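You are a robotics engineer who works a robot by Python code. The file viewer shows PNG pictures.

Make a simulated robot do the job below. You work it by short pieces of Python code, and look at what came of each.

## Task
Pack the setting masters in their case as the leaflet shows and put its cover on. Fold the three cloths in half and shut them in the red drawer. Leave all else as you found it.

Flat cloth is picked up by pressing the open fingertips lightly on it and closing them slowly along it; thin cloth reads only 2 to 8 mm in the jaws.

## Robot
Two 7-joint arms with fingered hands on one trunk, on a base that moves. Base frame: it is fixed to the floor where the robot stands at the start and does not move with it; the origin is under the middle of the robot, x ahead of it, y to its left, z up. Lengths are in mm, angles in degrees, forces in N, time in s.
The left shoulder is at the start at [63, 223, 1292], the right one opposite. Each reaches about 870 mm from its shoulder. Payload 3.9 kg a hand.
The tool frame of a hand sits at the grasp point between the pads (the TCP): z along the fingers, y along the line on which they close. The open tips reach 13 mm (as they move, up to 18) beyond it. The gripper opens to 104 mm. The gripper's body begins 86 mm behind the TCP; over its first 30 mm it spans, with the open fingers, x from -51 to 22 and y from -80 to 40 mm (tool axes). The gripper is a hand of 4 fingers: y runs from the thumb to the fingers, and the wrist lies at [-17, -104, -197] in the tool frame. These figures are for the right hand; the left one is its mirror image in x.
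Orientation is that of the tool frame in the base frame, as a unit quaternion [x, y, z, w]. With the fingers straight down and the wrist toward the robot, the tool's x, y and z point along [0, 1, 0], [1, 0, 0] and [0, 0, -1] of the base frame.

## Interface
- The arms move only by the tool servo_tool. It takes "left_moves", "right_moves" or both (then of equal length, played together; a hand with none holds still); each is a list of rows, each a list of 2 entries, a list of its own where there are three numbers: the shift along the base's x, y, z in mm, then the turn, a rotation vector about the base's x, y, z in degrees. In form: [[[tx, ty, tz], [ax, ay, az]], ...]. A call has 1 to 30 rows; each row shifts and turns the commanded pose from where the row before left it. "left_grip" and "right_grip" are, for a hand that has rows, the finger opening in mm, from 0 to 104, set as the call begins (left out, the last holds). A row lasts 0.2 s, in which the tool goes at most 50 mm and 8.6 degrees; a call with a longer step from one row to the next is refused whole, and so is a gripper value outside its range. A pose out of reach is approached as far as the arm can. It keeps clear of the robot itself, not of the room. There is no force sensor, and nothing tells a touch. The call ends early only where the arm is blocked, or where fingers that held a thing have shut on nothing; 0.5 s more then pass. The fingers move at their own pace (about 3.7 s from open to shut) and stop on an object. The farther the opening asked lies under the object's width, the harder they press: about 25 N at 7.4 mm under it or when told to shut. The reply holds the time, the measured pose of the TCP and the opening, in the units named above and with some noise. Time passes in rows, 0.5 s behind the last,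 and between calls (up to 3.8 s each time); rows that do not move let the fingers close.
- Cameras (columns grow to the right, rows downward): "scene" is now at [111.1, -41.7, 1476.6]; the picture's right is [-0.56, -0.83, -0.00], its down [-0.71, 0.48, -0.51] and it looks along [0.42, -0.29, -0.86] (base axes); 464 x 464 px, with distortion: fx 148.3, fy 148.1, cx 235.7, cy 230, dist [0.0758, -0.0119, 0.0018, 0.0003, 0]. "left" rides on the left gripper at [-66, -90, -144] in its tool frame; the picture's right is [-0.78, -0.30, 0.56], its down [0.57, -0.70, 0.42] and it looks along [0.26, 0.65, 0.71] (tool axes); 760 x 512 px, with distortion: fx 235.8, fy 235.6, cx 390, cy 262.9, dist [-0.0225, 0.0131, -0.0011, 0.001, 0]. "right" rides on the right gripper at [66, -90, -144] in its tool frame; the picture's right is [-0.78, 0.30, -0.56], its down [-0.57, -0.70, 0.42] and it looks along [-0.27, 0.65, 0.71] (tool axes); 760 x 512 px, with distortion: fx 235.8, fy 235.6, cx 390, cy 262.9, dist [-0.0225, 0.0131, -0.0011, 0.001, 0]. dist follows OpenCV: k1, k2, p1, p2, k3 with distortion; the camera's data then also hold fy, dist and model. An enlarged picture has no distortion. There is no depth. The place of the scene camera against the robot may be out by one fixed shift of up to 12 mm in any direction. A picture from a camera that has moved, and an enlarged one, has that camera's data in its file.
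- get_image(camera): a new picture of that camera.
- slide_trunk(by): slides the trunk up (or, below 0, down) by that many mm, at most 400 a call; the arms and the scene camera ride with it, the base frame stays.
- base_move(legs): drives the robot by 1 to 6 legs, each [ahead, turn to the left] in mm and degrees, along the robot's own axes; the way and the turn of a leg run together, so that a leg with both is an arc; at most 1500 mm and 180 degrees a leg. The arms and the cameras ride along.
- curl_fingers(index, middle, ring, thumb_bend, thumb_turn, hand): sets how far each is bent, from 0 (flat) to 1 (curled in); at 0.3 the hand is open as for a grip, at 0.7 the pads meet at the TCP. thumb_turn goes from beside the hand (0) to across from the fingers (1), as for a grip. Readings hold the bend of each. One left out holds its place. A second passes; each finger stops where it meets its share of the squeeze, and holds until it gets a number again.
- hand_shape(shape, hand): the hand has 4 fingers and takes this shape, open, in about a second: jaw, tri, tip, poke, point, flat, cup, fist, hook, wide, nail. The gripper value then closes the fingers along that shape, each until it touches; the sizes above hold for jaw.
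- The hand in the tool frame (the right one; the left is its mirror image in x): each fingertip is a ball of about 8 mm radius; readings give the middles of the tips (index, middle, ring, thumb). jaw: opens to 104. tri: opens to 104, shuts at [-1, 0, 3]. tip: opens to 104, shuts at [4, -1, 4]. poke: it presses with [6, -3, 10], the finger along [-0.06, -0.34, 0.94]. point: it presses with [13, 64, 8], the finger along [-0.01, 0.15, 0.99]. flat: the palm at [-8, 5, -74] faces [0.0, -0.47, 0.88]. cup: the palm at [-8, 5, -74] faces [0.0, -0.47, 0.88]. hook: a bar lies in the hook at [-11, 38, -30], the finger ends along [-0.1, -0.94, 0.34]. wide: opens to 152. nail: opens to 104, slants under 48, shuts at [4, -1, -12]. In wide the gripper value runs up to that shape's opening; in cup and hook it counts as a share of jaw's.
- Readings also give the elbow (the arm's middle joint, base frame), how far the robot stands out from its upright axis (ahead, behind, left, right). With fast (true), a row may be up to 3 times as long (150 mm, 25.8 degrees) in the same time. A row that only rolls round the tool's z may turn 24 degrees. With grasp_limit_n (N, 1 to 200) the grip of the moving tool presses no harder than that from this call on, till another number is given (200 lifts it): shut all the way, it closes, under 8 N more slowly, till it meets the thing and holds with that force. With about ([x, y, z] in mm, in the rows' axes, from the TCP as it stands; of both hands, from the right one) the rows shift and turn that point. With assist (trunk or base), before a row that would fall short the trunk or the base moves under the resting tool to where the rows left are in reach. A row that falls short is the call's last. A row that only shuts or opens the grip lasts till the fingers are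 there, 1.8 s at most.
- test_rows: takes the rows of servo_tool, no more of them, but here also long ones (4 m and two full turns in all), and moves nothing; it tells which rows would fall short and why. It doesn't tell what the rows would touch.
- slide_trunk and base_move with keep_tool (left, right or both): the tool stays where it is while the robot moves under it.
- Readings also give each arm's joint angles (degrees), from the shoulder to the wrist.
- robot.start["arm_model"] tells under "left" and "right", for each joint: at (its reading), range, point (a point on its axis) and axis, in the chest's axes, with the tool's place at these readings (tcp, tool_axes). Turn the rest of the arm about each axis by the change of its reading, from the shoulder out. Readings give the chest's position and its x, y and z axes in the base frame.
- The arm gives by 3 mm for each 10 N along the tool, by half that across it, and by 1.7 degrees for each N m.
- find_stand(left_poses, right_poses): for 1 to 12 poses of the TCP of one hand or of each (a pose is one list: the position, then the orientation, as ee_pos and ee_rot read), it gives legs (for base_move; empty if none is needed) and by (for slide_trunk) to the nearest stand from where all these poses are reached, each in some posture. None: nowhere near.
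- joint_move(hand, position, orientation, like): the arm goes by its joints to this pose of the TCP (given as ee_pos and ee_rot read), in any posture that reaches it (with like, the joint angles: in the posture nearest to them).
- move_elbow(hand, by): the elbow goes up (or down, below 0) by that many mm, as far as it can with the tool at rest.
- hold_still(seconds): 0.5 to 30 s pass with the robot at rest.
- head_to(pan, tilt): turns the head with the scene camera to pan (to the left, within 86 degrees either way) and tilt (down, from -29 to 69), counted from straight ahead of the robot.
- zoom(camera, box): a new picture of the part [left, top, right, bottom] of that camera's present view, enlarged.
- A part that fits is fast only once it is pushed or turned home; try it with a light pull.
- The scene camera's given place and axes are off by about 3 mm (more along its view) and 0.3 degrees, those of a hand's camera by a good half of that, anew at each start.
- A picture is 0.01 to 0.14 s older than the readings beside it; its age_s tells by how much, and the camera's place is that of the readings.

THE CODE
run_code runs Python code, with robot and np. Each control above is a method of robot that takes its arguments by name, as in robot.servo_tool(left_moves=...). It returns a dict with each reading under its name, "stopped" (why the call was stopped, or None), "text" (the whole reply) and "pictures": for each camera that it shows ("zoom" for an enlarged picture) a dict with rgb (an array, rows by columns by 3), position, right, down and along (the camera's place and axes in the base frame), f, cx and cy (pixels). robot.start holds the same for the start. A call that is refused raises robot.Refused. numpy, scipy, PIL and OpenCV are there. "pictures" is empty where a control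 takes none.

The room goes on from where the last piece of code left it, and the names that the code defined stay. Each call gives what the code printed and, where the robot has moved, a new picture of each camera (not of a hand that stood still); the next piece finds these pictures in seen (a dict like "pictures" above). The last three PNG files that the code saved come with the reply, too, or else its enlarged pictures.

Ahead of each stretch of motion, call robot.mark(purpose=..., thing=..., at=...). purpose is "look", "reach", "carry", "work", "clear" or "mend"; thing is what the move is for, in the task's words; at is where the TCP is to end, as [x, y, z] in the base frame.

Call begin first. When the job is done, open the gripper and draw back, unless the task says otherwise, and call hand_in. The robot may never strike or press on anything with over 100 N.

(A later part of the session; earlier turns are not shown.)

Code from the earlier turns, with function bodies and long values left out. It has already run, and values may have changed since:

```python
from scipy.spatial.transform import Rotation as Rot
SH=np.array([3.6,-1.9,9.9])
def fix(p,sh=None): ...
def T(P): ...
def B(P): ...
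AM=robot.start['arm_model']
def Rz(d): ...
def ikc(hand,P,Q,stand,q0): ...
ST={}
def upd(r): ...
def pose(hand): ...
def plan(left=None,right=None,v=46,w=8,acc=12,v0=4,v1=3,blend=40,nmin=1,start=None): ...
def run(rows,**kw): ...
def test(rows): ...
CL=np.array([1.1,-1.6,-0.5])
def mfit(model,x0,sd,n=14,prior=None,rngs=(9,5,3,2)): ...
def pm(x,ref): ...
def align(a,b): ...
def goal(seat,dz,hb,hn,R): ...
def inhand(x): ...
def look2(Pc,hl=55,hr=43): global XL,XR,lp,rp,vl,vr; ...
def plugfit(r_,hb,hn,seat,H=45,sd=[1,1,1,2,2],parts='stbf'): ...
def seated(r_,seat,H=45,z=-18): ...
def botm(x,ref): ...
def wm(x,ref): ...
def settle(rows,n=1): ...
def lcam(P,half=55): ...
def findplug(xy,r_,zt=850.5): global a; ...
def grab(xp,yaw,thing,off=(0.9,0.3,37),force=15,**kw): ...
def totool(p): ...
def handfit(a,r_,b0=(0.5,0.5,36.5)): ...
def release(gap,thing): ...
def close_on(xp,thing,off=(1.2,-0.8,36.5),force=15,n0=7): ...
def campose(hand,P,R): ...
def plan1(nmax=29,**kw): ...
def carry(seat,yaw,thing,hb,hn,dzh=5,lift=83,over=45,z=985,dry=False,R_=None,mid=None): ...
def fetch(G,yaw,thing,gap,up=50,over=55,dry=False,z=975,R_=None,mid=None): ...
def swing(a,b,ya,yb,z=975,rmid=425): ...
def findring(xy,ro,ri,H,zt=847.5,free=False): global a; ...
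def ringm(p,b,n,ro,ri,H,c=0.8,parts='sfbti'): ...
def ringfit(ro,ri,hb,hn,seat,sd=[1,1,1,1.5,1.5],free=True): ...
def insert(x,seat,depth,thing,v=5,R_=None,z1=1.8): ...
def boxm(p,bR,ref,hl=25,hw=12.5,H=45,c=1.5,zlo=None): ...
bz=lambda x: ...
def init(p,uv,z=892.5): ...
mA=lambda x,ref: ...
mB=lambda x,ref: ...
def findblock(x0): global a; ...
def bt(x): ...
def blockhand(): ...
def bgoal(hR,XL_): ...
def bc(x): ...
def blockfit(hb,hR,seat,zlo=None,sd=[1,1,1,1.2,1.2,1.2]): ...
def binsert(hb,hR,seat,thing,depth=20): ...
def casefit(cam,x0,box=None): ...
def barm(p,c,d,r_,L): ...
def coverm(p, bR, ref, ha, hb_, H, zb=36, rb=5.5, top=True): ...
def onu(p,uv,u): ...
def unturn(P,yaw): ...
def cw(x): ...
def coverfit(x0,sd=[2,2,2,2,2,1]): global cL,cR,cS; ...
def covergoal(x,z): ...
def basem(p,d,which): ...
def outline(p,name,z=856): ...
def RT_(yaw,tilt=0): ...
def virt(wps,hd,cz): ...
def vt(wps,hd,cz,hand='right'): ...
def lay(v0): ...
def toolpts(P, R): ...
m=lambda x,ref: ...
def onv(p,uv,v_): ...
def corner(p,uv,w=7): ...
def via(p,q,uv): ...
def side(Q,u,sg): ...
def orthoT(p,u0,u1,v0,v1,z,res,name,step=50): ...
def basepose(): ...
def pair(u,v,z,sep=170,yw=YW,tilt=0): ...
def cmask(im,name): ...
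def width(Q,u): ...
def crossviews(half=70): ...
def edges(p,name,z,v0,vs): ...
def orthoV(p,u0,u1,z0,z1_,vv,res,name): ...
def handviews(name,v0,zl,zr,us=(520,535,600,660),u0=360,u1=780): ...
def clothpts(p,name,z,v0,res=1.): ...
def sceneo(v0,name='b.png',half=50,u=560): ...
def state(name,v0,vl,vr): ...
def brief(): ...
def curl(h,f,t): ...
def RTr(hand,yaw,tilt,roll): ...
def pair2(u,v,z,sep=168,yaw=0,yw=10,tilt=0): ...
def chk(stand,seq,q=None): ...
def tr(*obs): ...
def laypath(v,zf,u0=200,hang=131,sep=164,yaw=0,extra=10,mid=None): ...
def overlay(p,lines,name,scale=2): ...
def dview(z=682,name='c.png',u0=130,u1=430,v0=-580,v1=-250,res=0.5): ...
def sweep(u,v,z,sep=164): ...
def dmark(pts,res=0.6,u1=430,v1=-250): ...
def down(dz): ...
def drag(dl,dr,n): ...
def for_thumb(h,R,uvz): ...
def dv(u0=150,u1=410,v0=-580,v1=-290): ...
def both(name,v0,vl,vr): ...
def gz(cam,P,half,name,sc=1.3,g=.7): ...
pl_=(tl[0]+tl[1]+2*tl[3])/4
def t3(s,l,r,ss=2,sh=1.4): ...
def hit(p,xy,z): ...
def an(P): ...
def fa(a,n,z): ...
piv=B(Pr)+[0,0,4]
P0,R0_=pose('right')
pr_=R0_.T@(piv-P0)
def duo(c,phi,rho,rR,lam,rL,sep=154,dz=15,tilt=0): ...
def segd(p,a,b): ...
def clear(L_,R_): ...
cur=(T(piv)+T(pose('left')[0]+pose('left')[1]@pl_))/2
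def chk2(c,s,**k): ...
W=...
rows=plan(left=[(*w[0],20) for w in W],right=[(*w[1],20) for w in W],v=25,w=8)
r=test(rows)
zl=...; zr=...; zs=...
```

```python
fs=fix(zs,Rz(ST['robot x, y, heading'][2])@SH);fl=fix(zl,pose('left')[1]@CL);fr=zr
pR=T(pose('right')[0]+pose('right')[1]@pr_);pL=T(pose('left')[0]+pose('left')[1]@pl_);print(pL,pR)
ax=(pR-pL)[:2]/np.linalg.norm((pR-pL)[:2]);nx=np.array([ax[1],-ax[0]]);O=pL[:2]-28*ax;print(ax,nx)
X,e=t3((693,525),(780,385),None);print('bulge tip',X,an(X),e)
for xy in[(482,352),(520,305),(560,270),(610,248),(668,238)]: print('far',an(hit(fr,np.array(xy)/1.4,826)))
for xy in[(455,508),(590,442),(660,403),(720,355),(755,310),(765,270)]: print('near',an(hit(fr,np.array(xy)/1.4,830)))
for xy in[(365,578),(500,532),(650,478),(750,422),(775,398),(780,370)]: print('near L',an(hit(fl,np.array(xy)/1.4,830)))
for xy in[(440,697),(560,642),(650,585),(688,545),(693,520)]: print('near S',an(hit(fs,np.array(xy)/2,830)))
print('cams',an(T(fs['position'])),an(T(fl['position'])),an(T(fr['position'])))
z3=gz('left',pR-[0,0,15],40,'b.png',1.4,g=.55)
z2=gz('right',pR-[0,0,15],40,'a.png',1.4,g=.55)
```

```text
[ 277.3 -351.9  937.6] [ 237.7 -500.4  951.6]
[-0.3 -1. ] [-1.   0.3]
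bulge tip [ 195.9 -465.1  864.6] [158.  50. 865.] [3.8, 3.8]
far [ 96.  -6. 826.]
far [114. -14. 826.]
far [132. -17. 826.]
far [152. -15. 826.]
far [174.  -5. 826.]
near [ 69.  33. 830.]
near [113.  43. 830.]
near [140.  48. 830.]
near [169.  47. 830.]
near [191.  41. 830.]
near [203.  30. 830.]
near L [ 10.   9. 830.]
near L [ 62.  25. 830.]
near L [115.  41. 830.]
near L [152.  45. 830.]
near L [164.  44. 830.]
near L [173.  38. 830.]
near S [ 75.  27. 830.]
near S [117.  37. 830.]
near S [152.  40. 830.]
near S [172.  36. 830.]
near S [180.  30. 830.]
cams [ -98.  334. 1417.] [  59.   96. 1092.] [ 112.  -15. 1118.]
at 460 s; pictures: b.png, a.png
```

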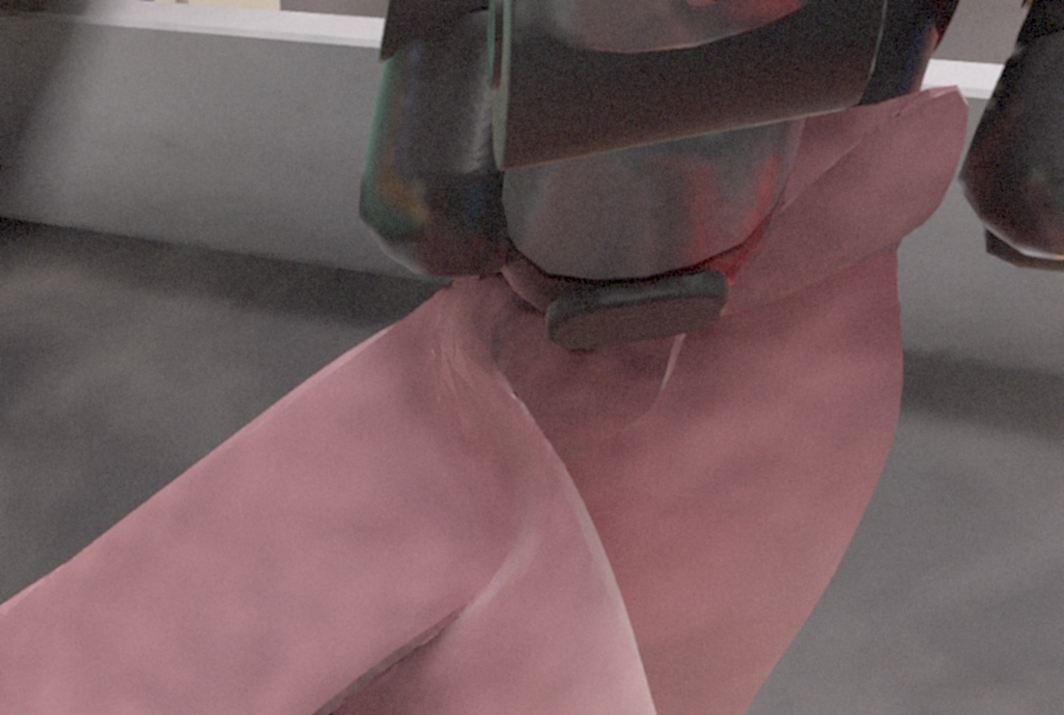

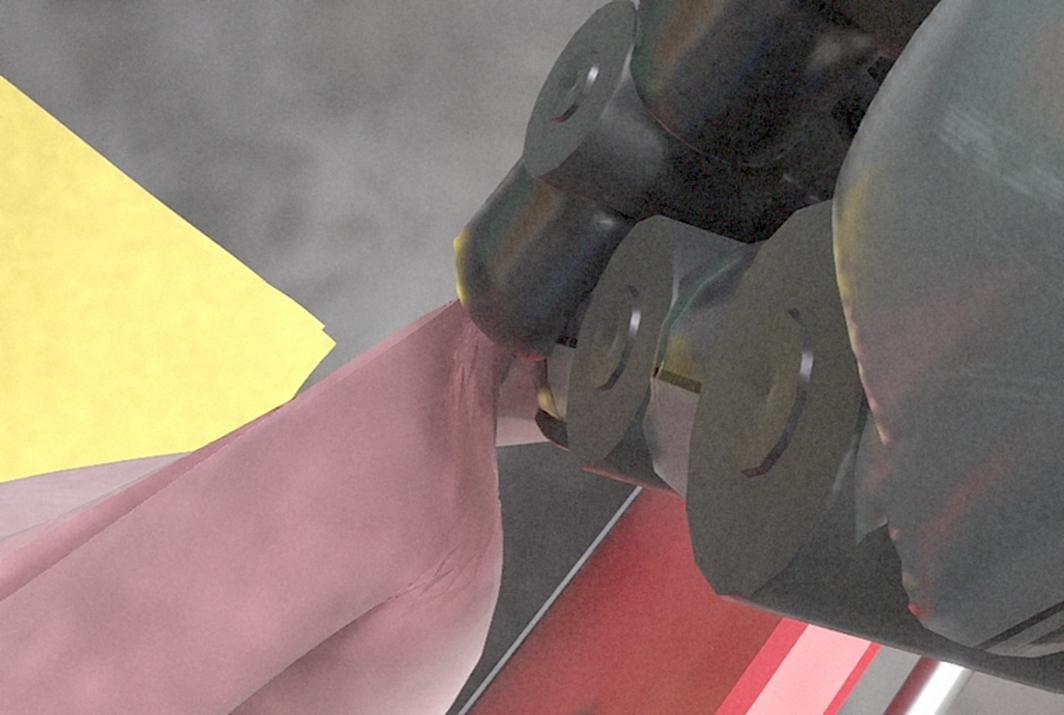

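```python
def duo2(pL,phi,th,rho,rR,lam,rL,sep=152):
    a=Rz(phi)@np.array([0,1.,0]);f=B(Rz(phi)@np.array([1.,0,0]));pL=np.array(pL,float);pR=pL-sep*(a*np.cos(np.radians(th))+[0,0,np.sin(np.radians(th))])
    Rr=Rot.from_rotvec(np.radians(rR)*f).as_matrix()@RT_(phi+rho,0);Rl=Rot.from_rotvec(-np.radians(rL)*f).as_matrix()@RT_(phi+lam,0)
    L_,R_=(B(pL)-Rl@pl_,Rl),(B(pR)-Rr@pr_,Rr)
    bx,by,bh=ST['robot x, y, heading'];st=(bx,by,bh,ST['chest position'][2])
    el,ql,_=ikc('left',*L_,st,ST['left_joint angles']);er,qr,eb=ikc('right',*R_,st,ST['right_joint angles'])
    print(pL,pR.round(),clear(L_,R_),round(el,1),ql.round(),round(er,1),qr.round(),T(eb).round());return L_,R_
W=[duo2([292,-358,980],-26,16,-45,25,-10,4),duo2([305,-365,1020],-38,42,-25,42,-8,0)]
rows=plan(left=[(*w[0],30) for w in W],right=[(*w[1],30) for w in W],v=30,w=8);r=test(rows)
if 'every row' in r['text'] and min(clear(*w).min() for w in W)>35:
    robot.mark(purpose='mend',thing='pink cloth',at=W[-1][1][0].round().tolist())
    run(rows);brief()
    zr=gz('right',[270,-410,910],150,'a.png',1.4,g=.8)
    zs=gz('scene',[270,-410,910],32,'b.png',2,g=.9)
    zl=gz('left',[270,-410,910],110,'c.png',1.4,g=.8)
```

```text
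[ 292. -358.  980.] [ 228. -489.  938.] [73. 78.] 0.0 [  30.   28.  -45.  127.   10. -105.   70.] 0.0 [ 28.  34. -34. 117.  32. -93.  83.] [-184. -458. 1012.]
[ 305. -365. 1020.] [ 235. -454.  918.] [92. 92.] 0.0 [  37.   30.  -41.  127.   20. -106.   60.] 0.0 [ 13.  33. -29. 121.  33. -71.  77.] [-237. -412.  978.]
7 rows: every row is in reach
left fingertips at the last pose, as now bent (base frame): [[356.0, -327.0, 1021.0], [365.0, -312.0, 1020.0], [376.0, -297.0, 1025.0], [349.0, -313.0, 1022.0]]
right fingertips at the last pose, as now bent (base frame): [[302.0, -415.0, 923.0], [298.0, -427.0, 907.0], [281.0, -432.0, 901.0], [294.0, -418.0, 918.0]]
t 461.7 left [ 306.8 -368.  1023.7] tilt 0.20 gap 0.0 tips [[304.1, -376.5, 1020.1], [316.0, -361.9, 1018.6], [299.7, -360.4, 1020.7]]
t 461.7 right [ 237.5 -460.7  920.8] tilt -16.35 gap 0.0 tips [[239.9, -454.0, 925.4], [234.5, -464.1, 908.0], [231.5, -454.8, 919.5]]
at 462 s; pictures: scene, right, left, a.png, b.png, c.png
```

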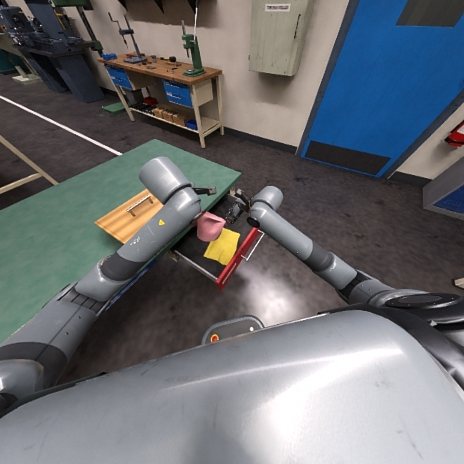

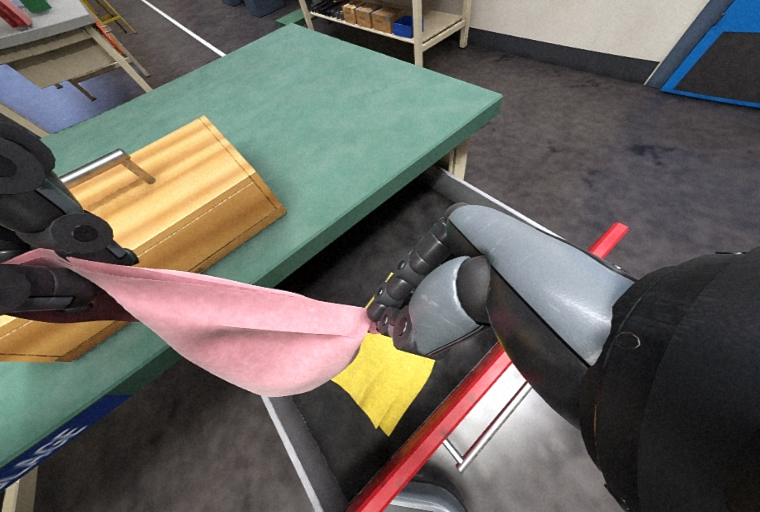

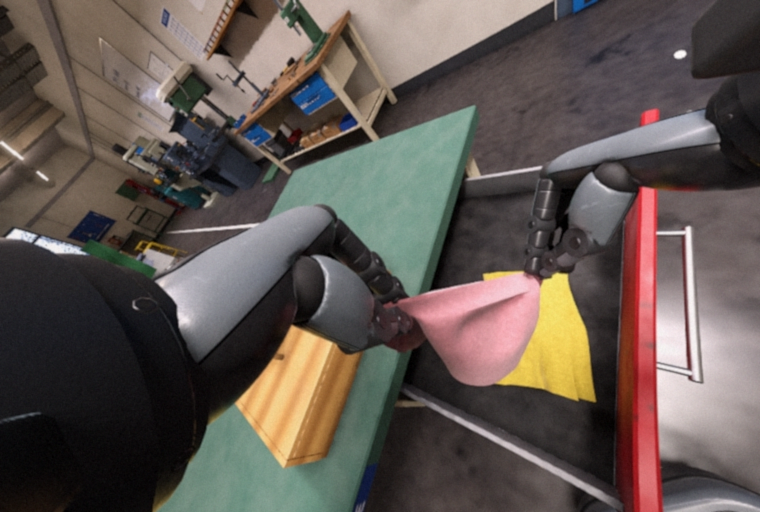

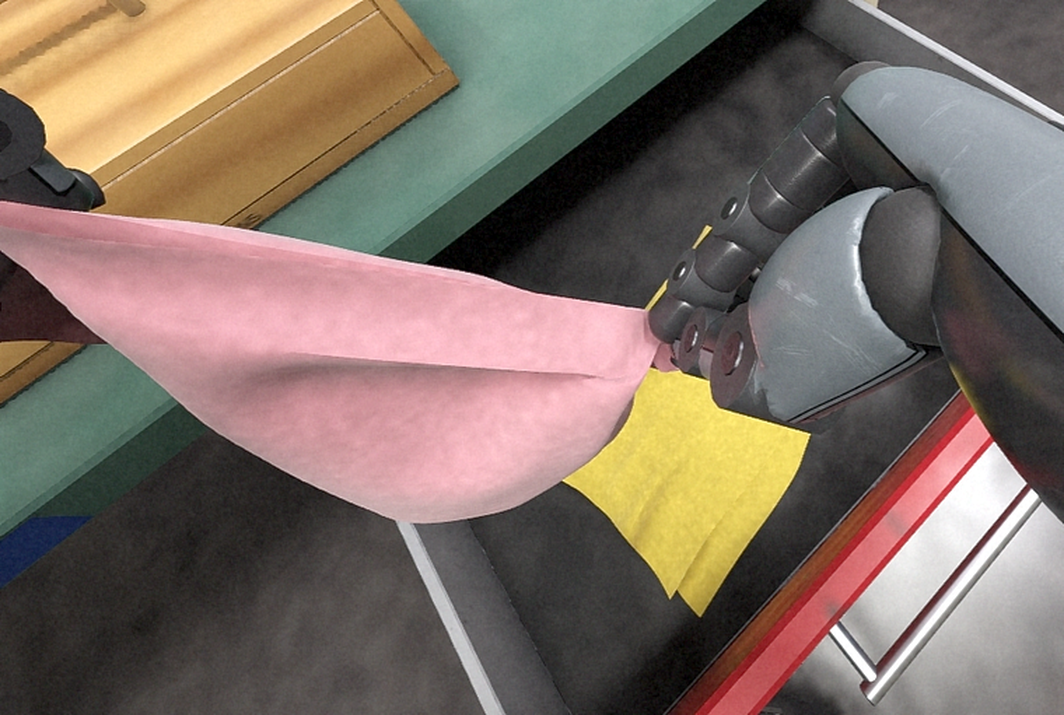

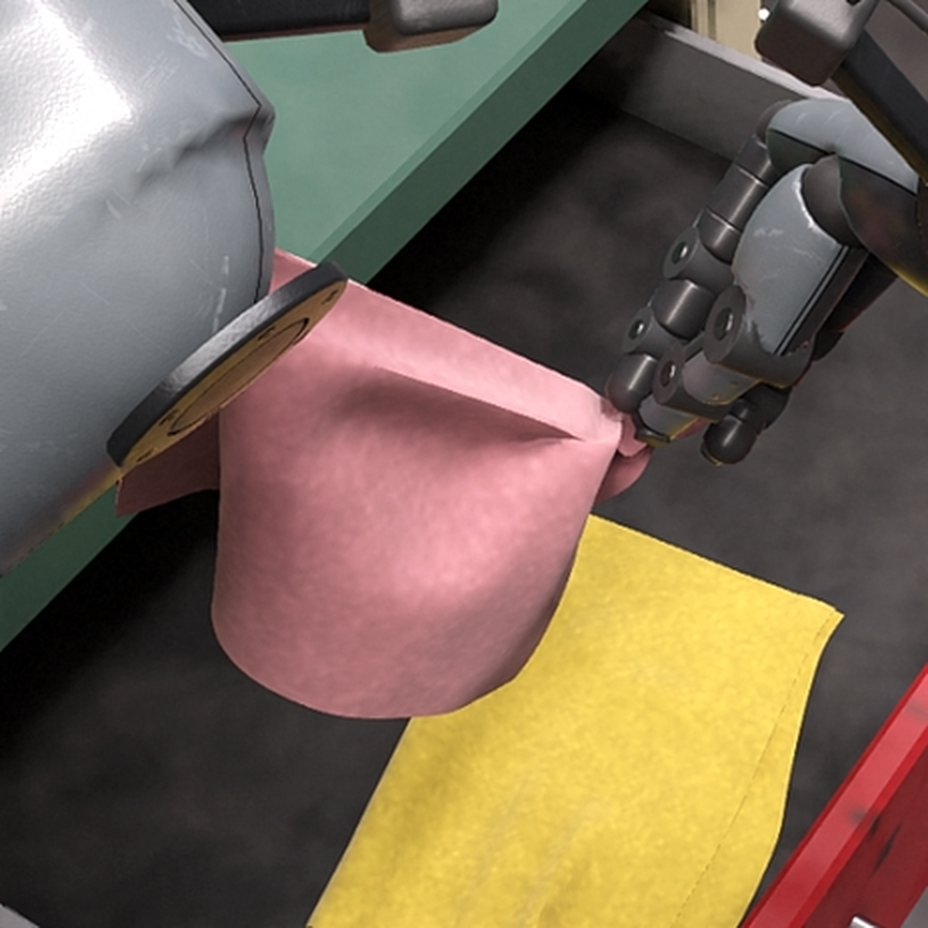

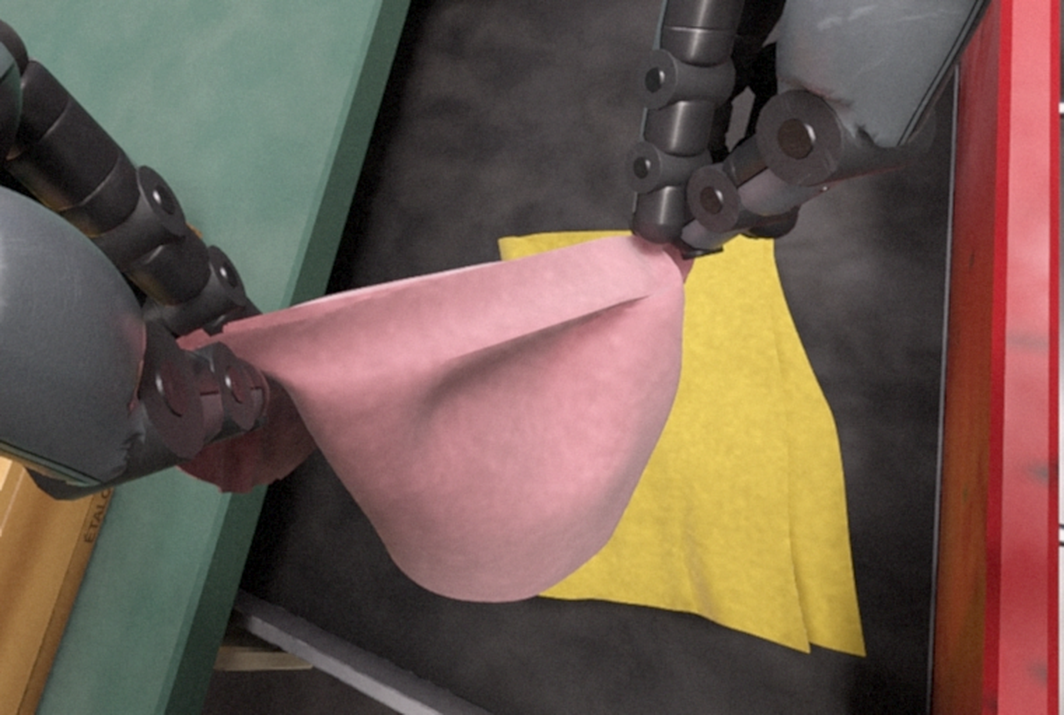

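```python
P0,R0_=pose('right');R1=RTr('right',-45,0,-50);print(T(R1[:,2]))
P1=B([226,-466,912])
rows=plan(right=[(P1,R1)],v=8,w=4,nmin=6)
robot.mark(purpose='mend',thing='pink cloth',at=P1.round().tolist())
run(rows,right_grip=60);r=upd(robot.hold_still(seconds=0.6));brief()
zr=gz('right',[280,-400,900],170,'a.png',1.4,g=.8)
zs=gz('scene',[280,-400,900],32,'b.png',2,g=.9)
zl=gz('left',[280,-400,900],100,'c.png',1.4,g=.8)
```

```text
[ 0.5  0.5 -0.6]
t 465.6 left [ 306.9 -367.4 1024.3] tilt 0.15 gap 0.0 tips [[304.2, -375.9, 1020.7], [316.1, -361.3, 1019.2], [299.8, -359.9, 1021.3]]
t 465.6 right [ 225.9 -465.7  909.7] tilt -0.26 gap 61.3 tips [[258.7, -485.2, 915.1], [249.7, -495.7, 899.0], [199.9, -436.1, 907.9]]
at 468 s; pictures: scene, right, a.png, b.png, c.png
```

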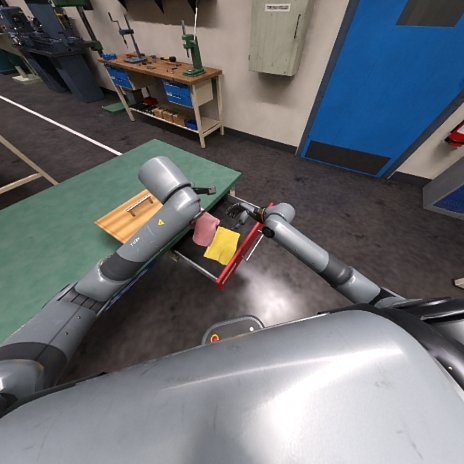

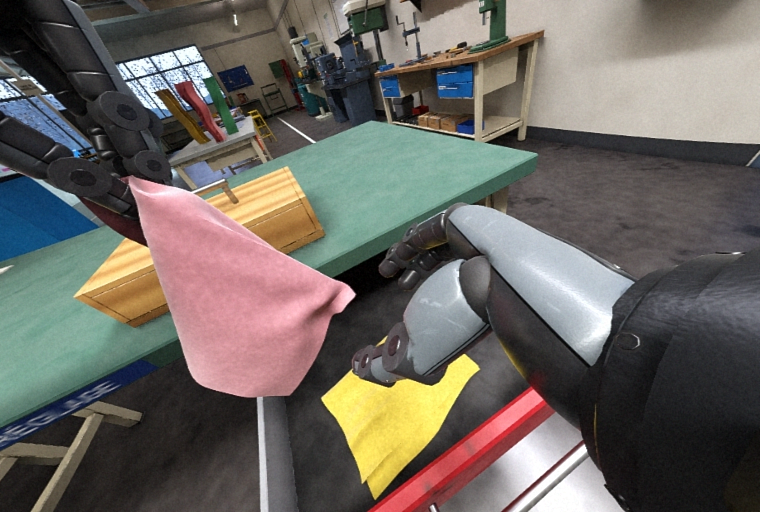

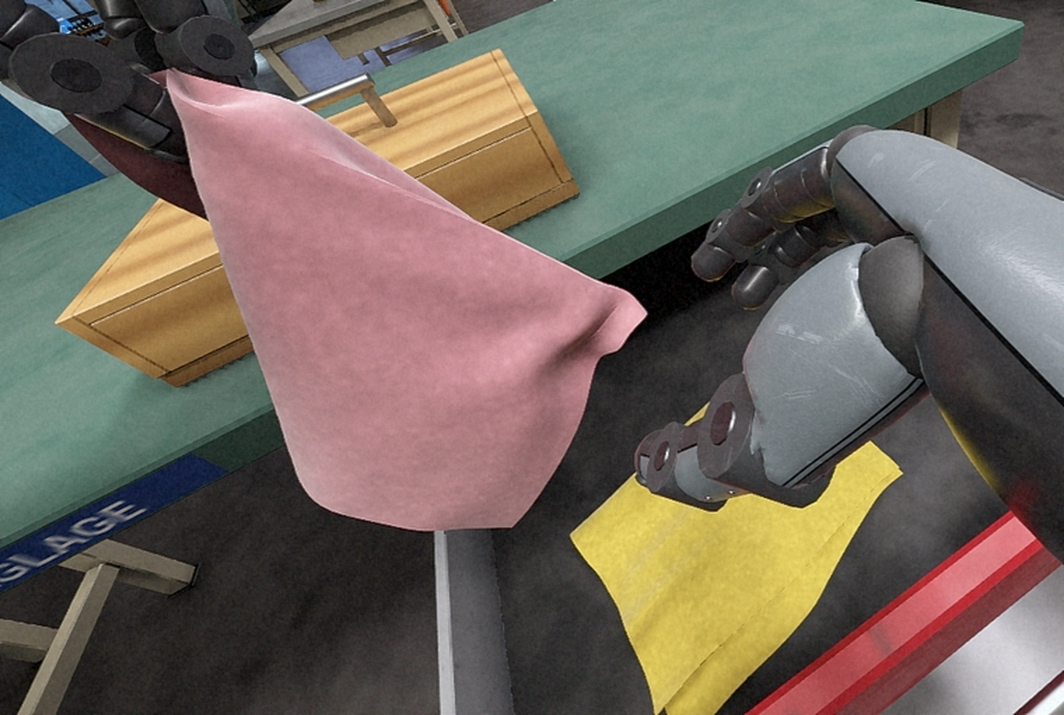

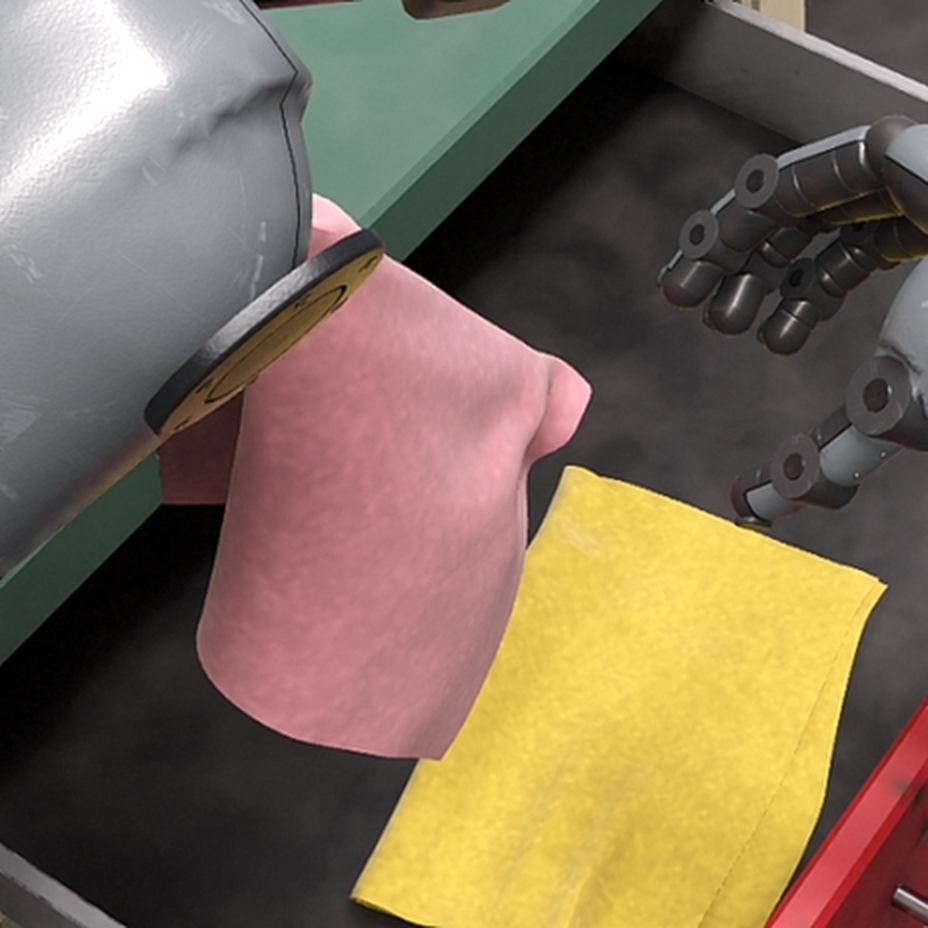

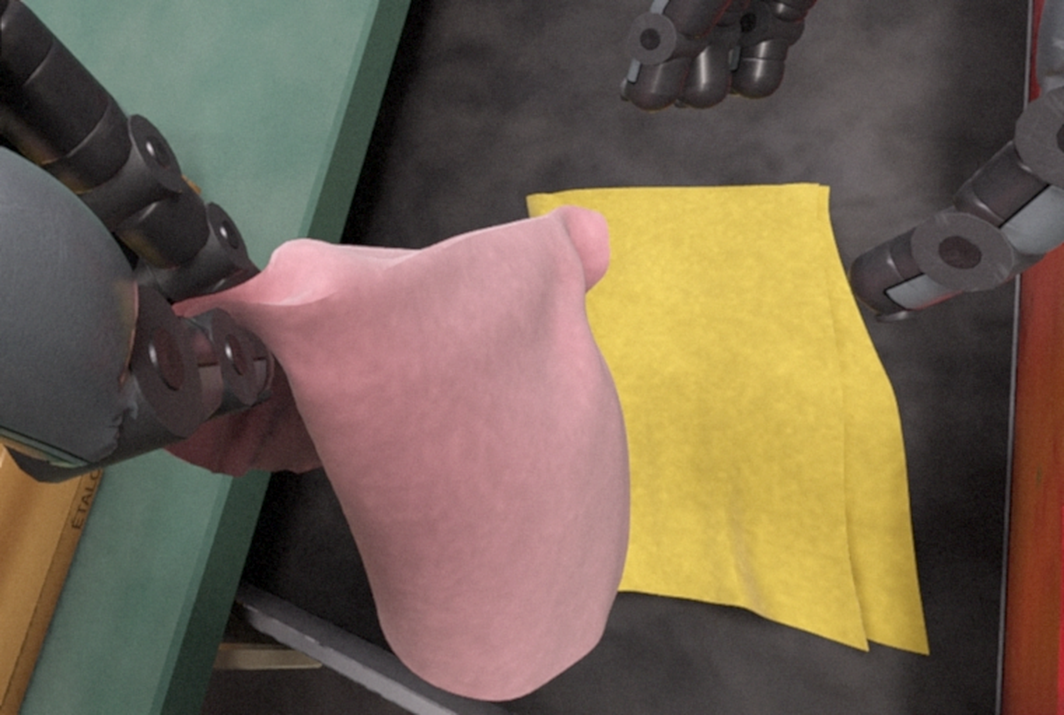

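```python
fs=fix(zs,Rz(ST['robot x, y, heading'][2])@SH);fl=fix(zl,pose('left')[1]@CL);fr=zr
pL=T(pose('left')[0]+pose('left')[1]@pl_);print(pL)
def rep(n,*a):
    X,e=t3(*a);print(n,X,e,round(np.linalg.norm(X-pL)));return X
NR=rep('NR',(441,759),(600,645),(513,527))
nub=rep('nub tip',(591,393),(603,214),(647,313))
nt=rep('nub top',(556,357),(568,206),(622,290))
nb=rep('nub base',(529,463),(587,290),(597,360))
nb2=rep('nub low',(565,445),(604,272),(618,349))
rg=rep('ridge',(538,351),(540,218),(598,279))
lb=rep('barrel left',(200,660),(420,678),(315,502))
print('NR-nubbase',np.linalg.norm(NR-nb),np.linalg.norm(NR-nub))
z2=gz('right',nub,45,'a.png',1.4,g=.9)
z4=gz('scene',nub,13,'b.png',2,g=.9)
z3=gz('left',nub,36,'c.png',1.4,g=.9)
```

```text
[ 305.2 -364.5 1020.1]
NR [ 258.6 -341.3  830.4] [9.4, 17.9, 9.8] 197
nub tip [ 269.5 -451.7  896.7] [1.3, 2.6, 1.5] 155
nub top [ 276.8 -447.6  910.9] [2.5, 2.6, 1.0] 140
nub base [ 271.8 -425.2  887.5] [2.1, 0.6, 2.2] 150
nub low [ 267.  -434.2  890. ] [1.9, 2.3, 0.7] 152
ridge [ 280.1 -440.9  919. ] [3.0, 3.8, 0.9] 129
barrel left [ 287.8 -305.5  899.2] [15.1, 5.0, 16.5] 136
NR-nubbase 102.34187803631512 129.2387712724011
at 468 s; pictures: a.png, b.png, c.png
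```

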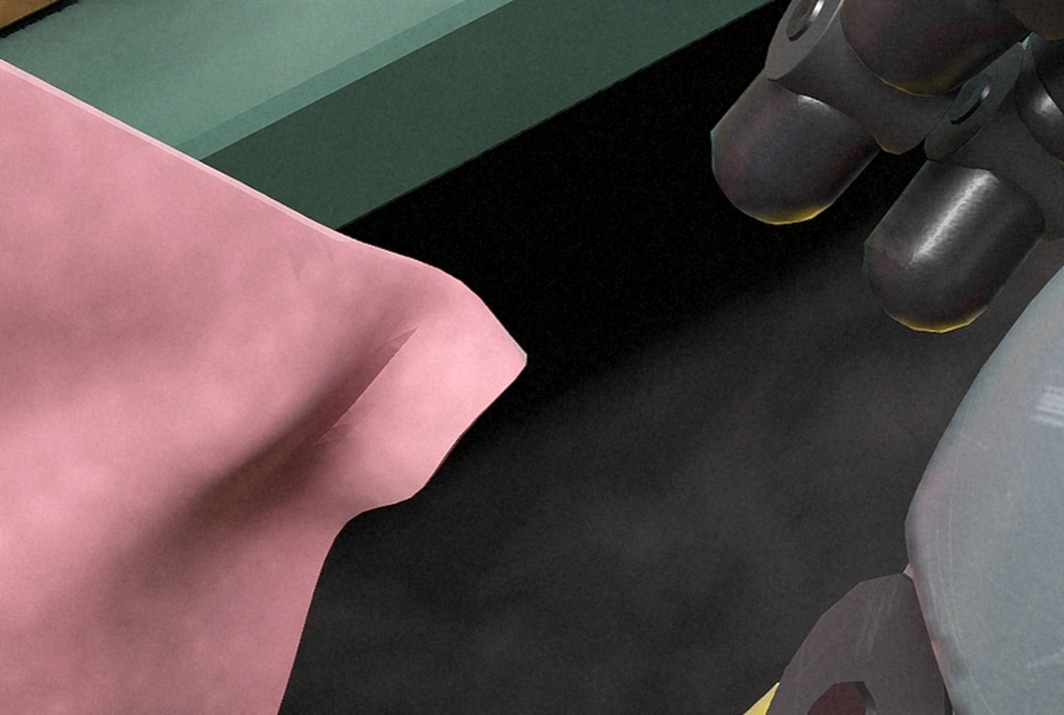

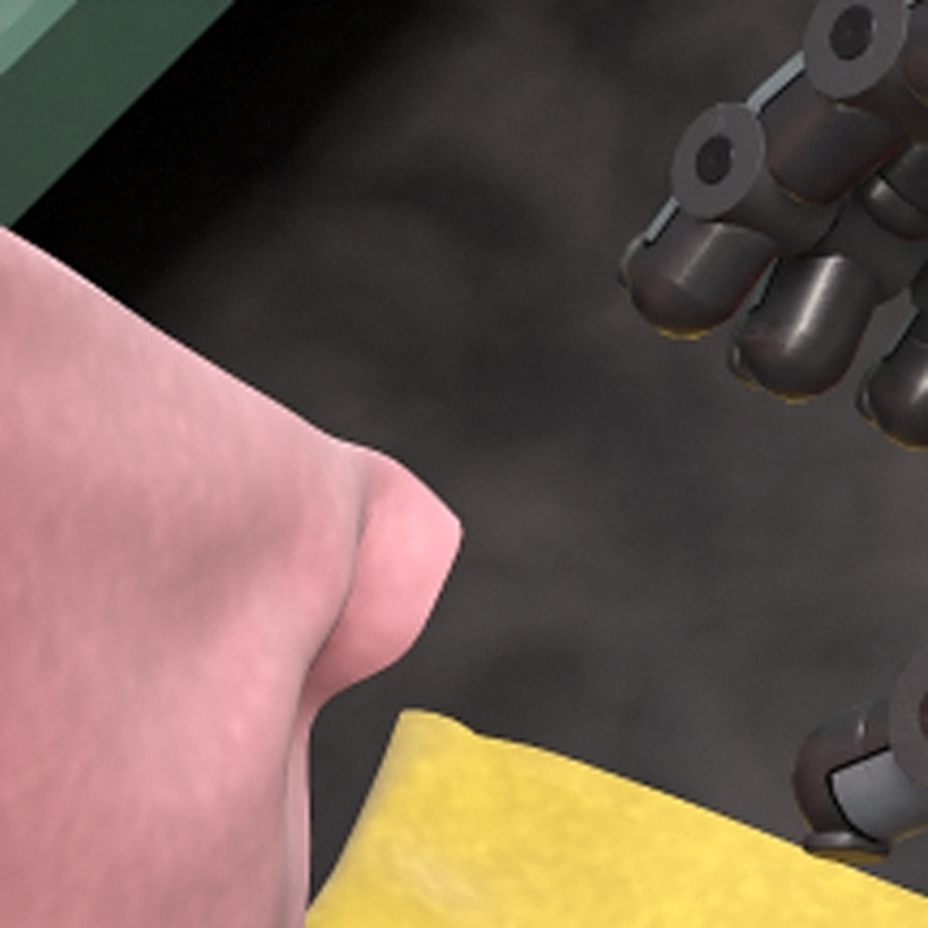

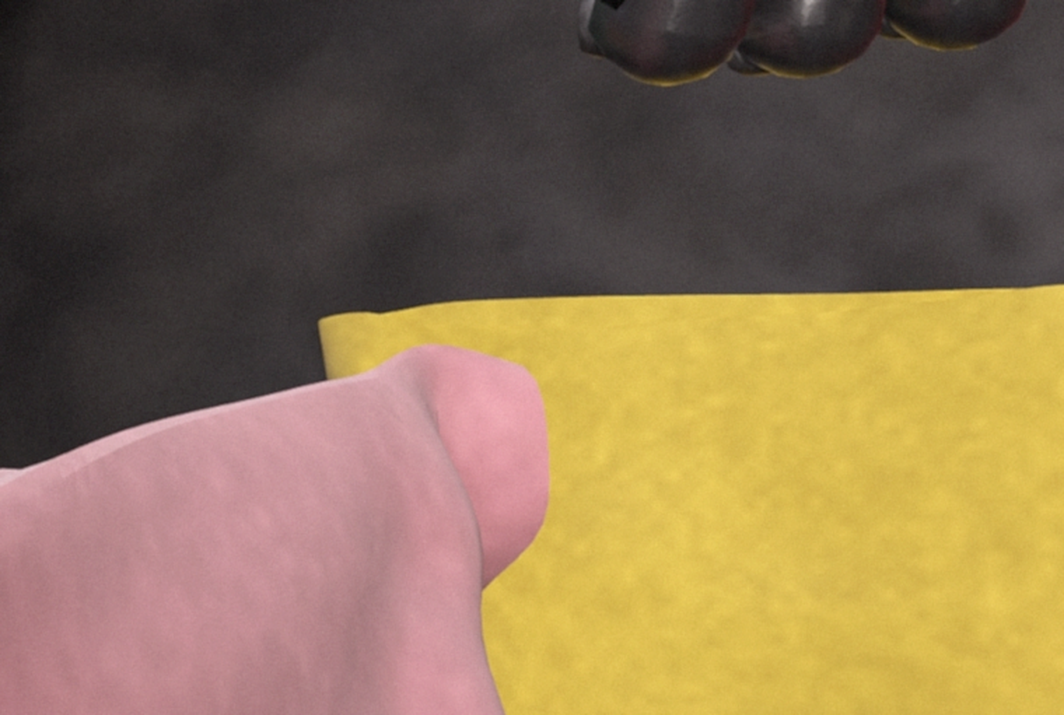

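```python
NR=rep('NR',(441,759),None,(513,527));print(np.linalg.norm(NR-nb),np.linalg.norm(NR-nub))
G=np.array([275.,-431,908.]);Rg=RTr('right',-14,0,-53);print(T(Rg[:,2]))
pre=B(G)-42*Rg[:,2]
rows=plan(right=[(pre,Rg)],v=22,w=7);r=test(rows)
print(clear(pose('left'),(B(G),Rg)))
if 'every row' in r['text']:
    robot.mark(purpose='mend',thing='pink cloth',at=B(G).round().tolist())
    run(rows);brief()
    zr=gz('right',[280,-420,900],150,'a.png',1.4,g=.8)
    zs=gz('scene',[280,-420,900],26,'b.png',2,g=.9)
    zl=gz('left',[280,-420,900],90,'c.png',1.4,g=.8)
```

```text
NR [ 258.  -351.3  828.8] [1.5, 1.5] 197
95.37997693436502 121.74900410270307
[ 0.2  0.8 -0.6]
6 rows: every row is in reach
right fingertips at the last pose, as now bent (base frame): [[370.0, -415.0, 939.0], [368.0, -428.0, 923.0], [366.0, -443.0, 907.0], [292.0, -414.0, 932.0]]
[148. 139.]
t 469.2 left [ 306.9 -367.3 1024.4] tilt 0.15 gap 0.0 tips [[304.2, -375.8, 1020.8], [316.1, -361.2, 1019.3], [299.8, -359.8, 1021.4]]
t 469.2 right [ 266.9 -463.6  934.3] tilt 0.22 gap 61.3 tips [[304.8, -463.8, 940.5], [302.9, -476.7, 923.7], [229.4, -451.4, 932.3]]
at 469 s; pictures: scene, right, a.png, b.png, c.png
```

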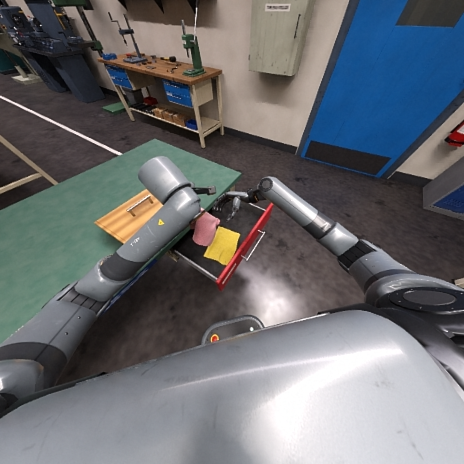

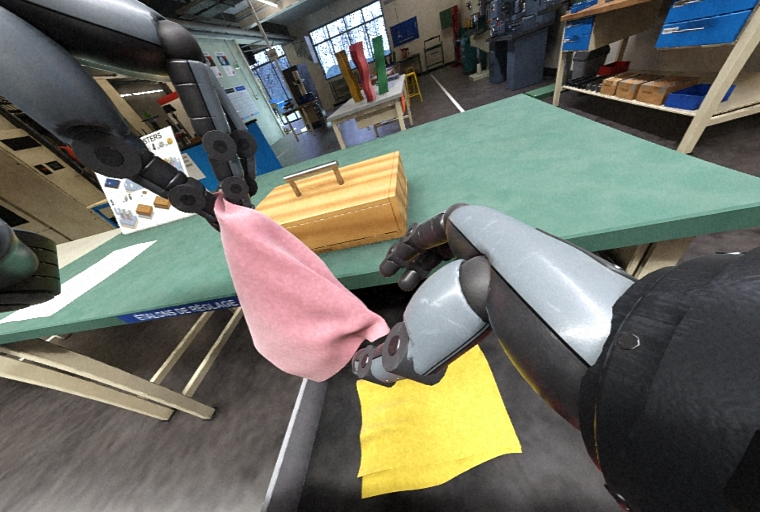

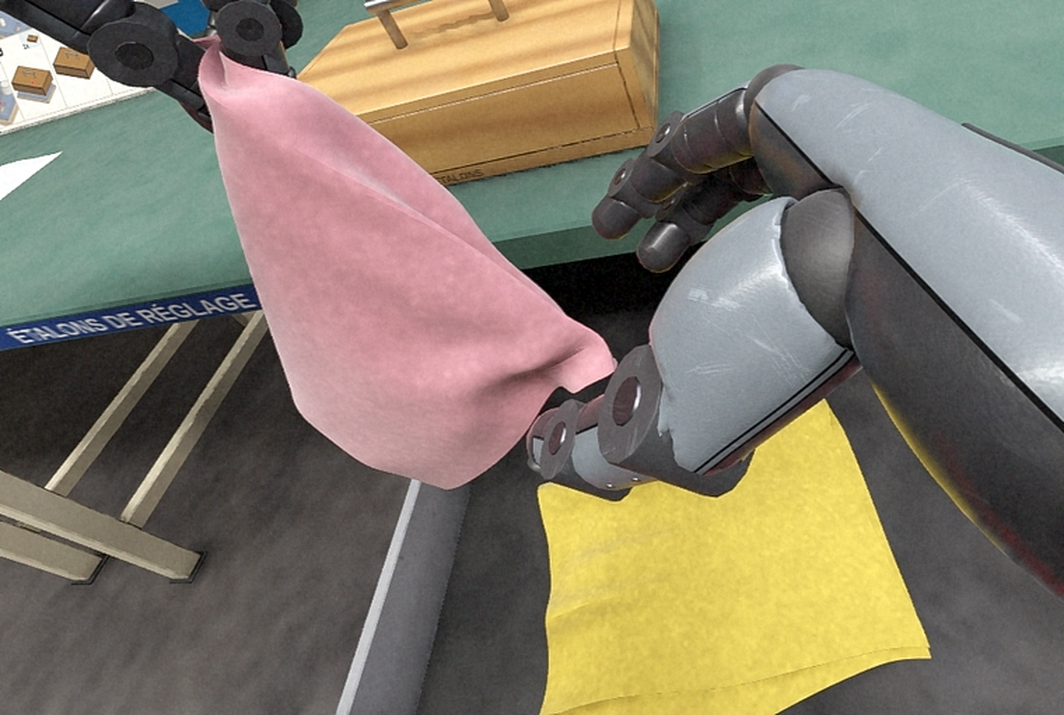

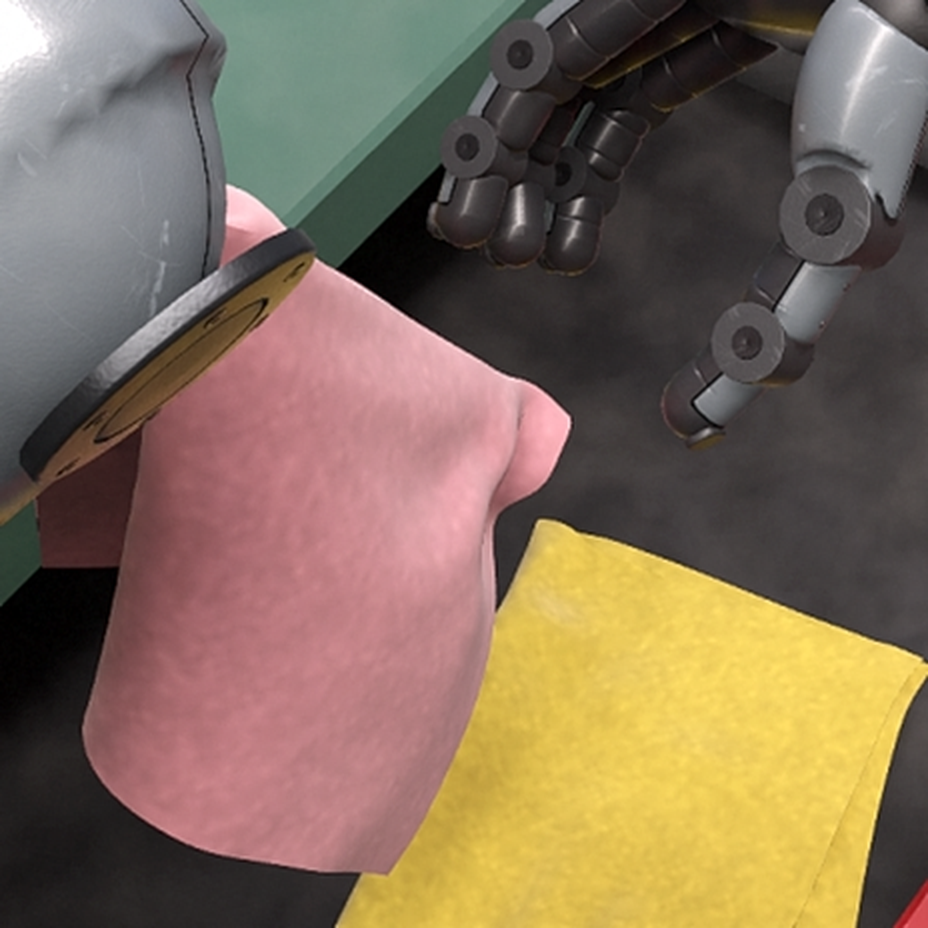

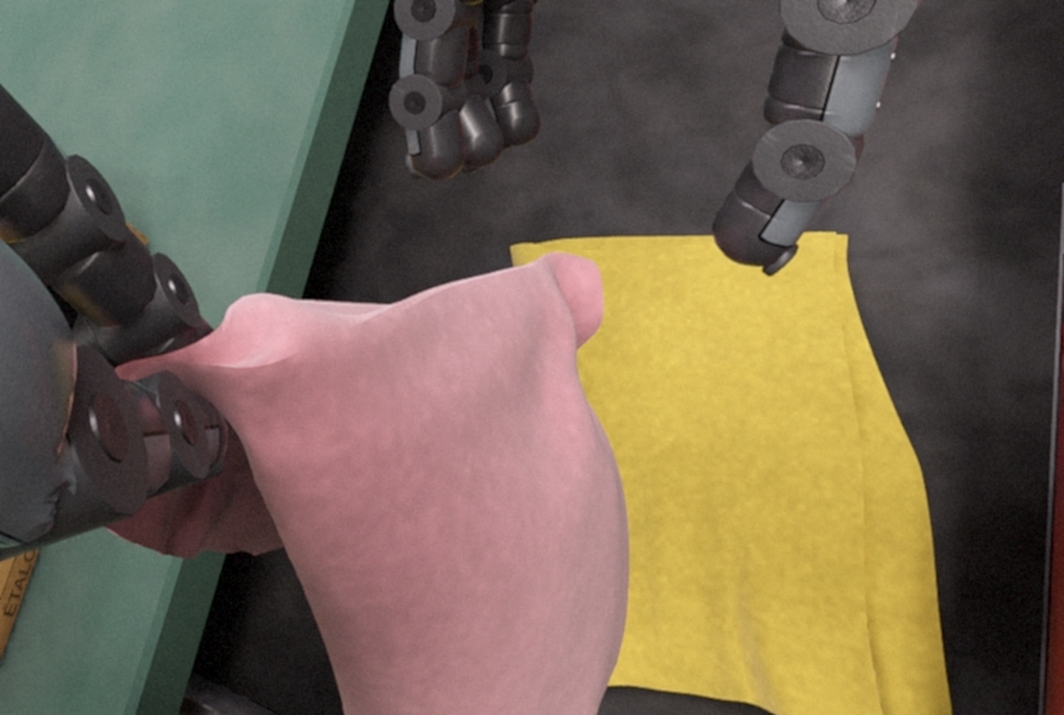

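```python
G=np.array([274.5,-430,908.])
run(plan(right=[(B(G),Rg)],v=18))
r=upd(robot.servo_tool(right_moves=[[[0,0,0],[0,0,0]]],right_grip=0,grasp_limit_n=15))
brief();print(ST['right_bend'])
zr=gz('right',[280,-420,900],130,'a.png',1.4,g=.8)
zs=gz('scene',[280,-410,900],26,'b.png',2,g=.9)
zl=gz('left',[280,-410,900],90,'c.png',1.4,g=.8)
```

```text
t 473.3 left [ 306.9 -367.5 1024.2] tilt 0.15 gap 0.0 tips [[304.2, -376.0, 1020.6], [316.1, -361.4, 1019.1], [299.8, -360.0, 1021.2]]
t 473.3 right [ 274.3 -430.2  907.9] tilt 0.11 gap 0.0 tips [[278.1, -423.9, 910.9], [277.1, -433.5, 896.0], [264.8, -425.0, 904.6]]
[0.7, 0.71, 0.72, 0.7, 1.0]
at 474 s; pictures: scene, right, a.png, b.png, c.png
```

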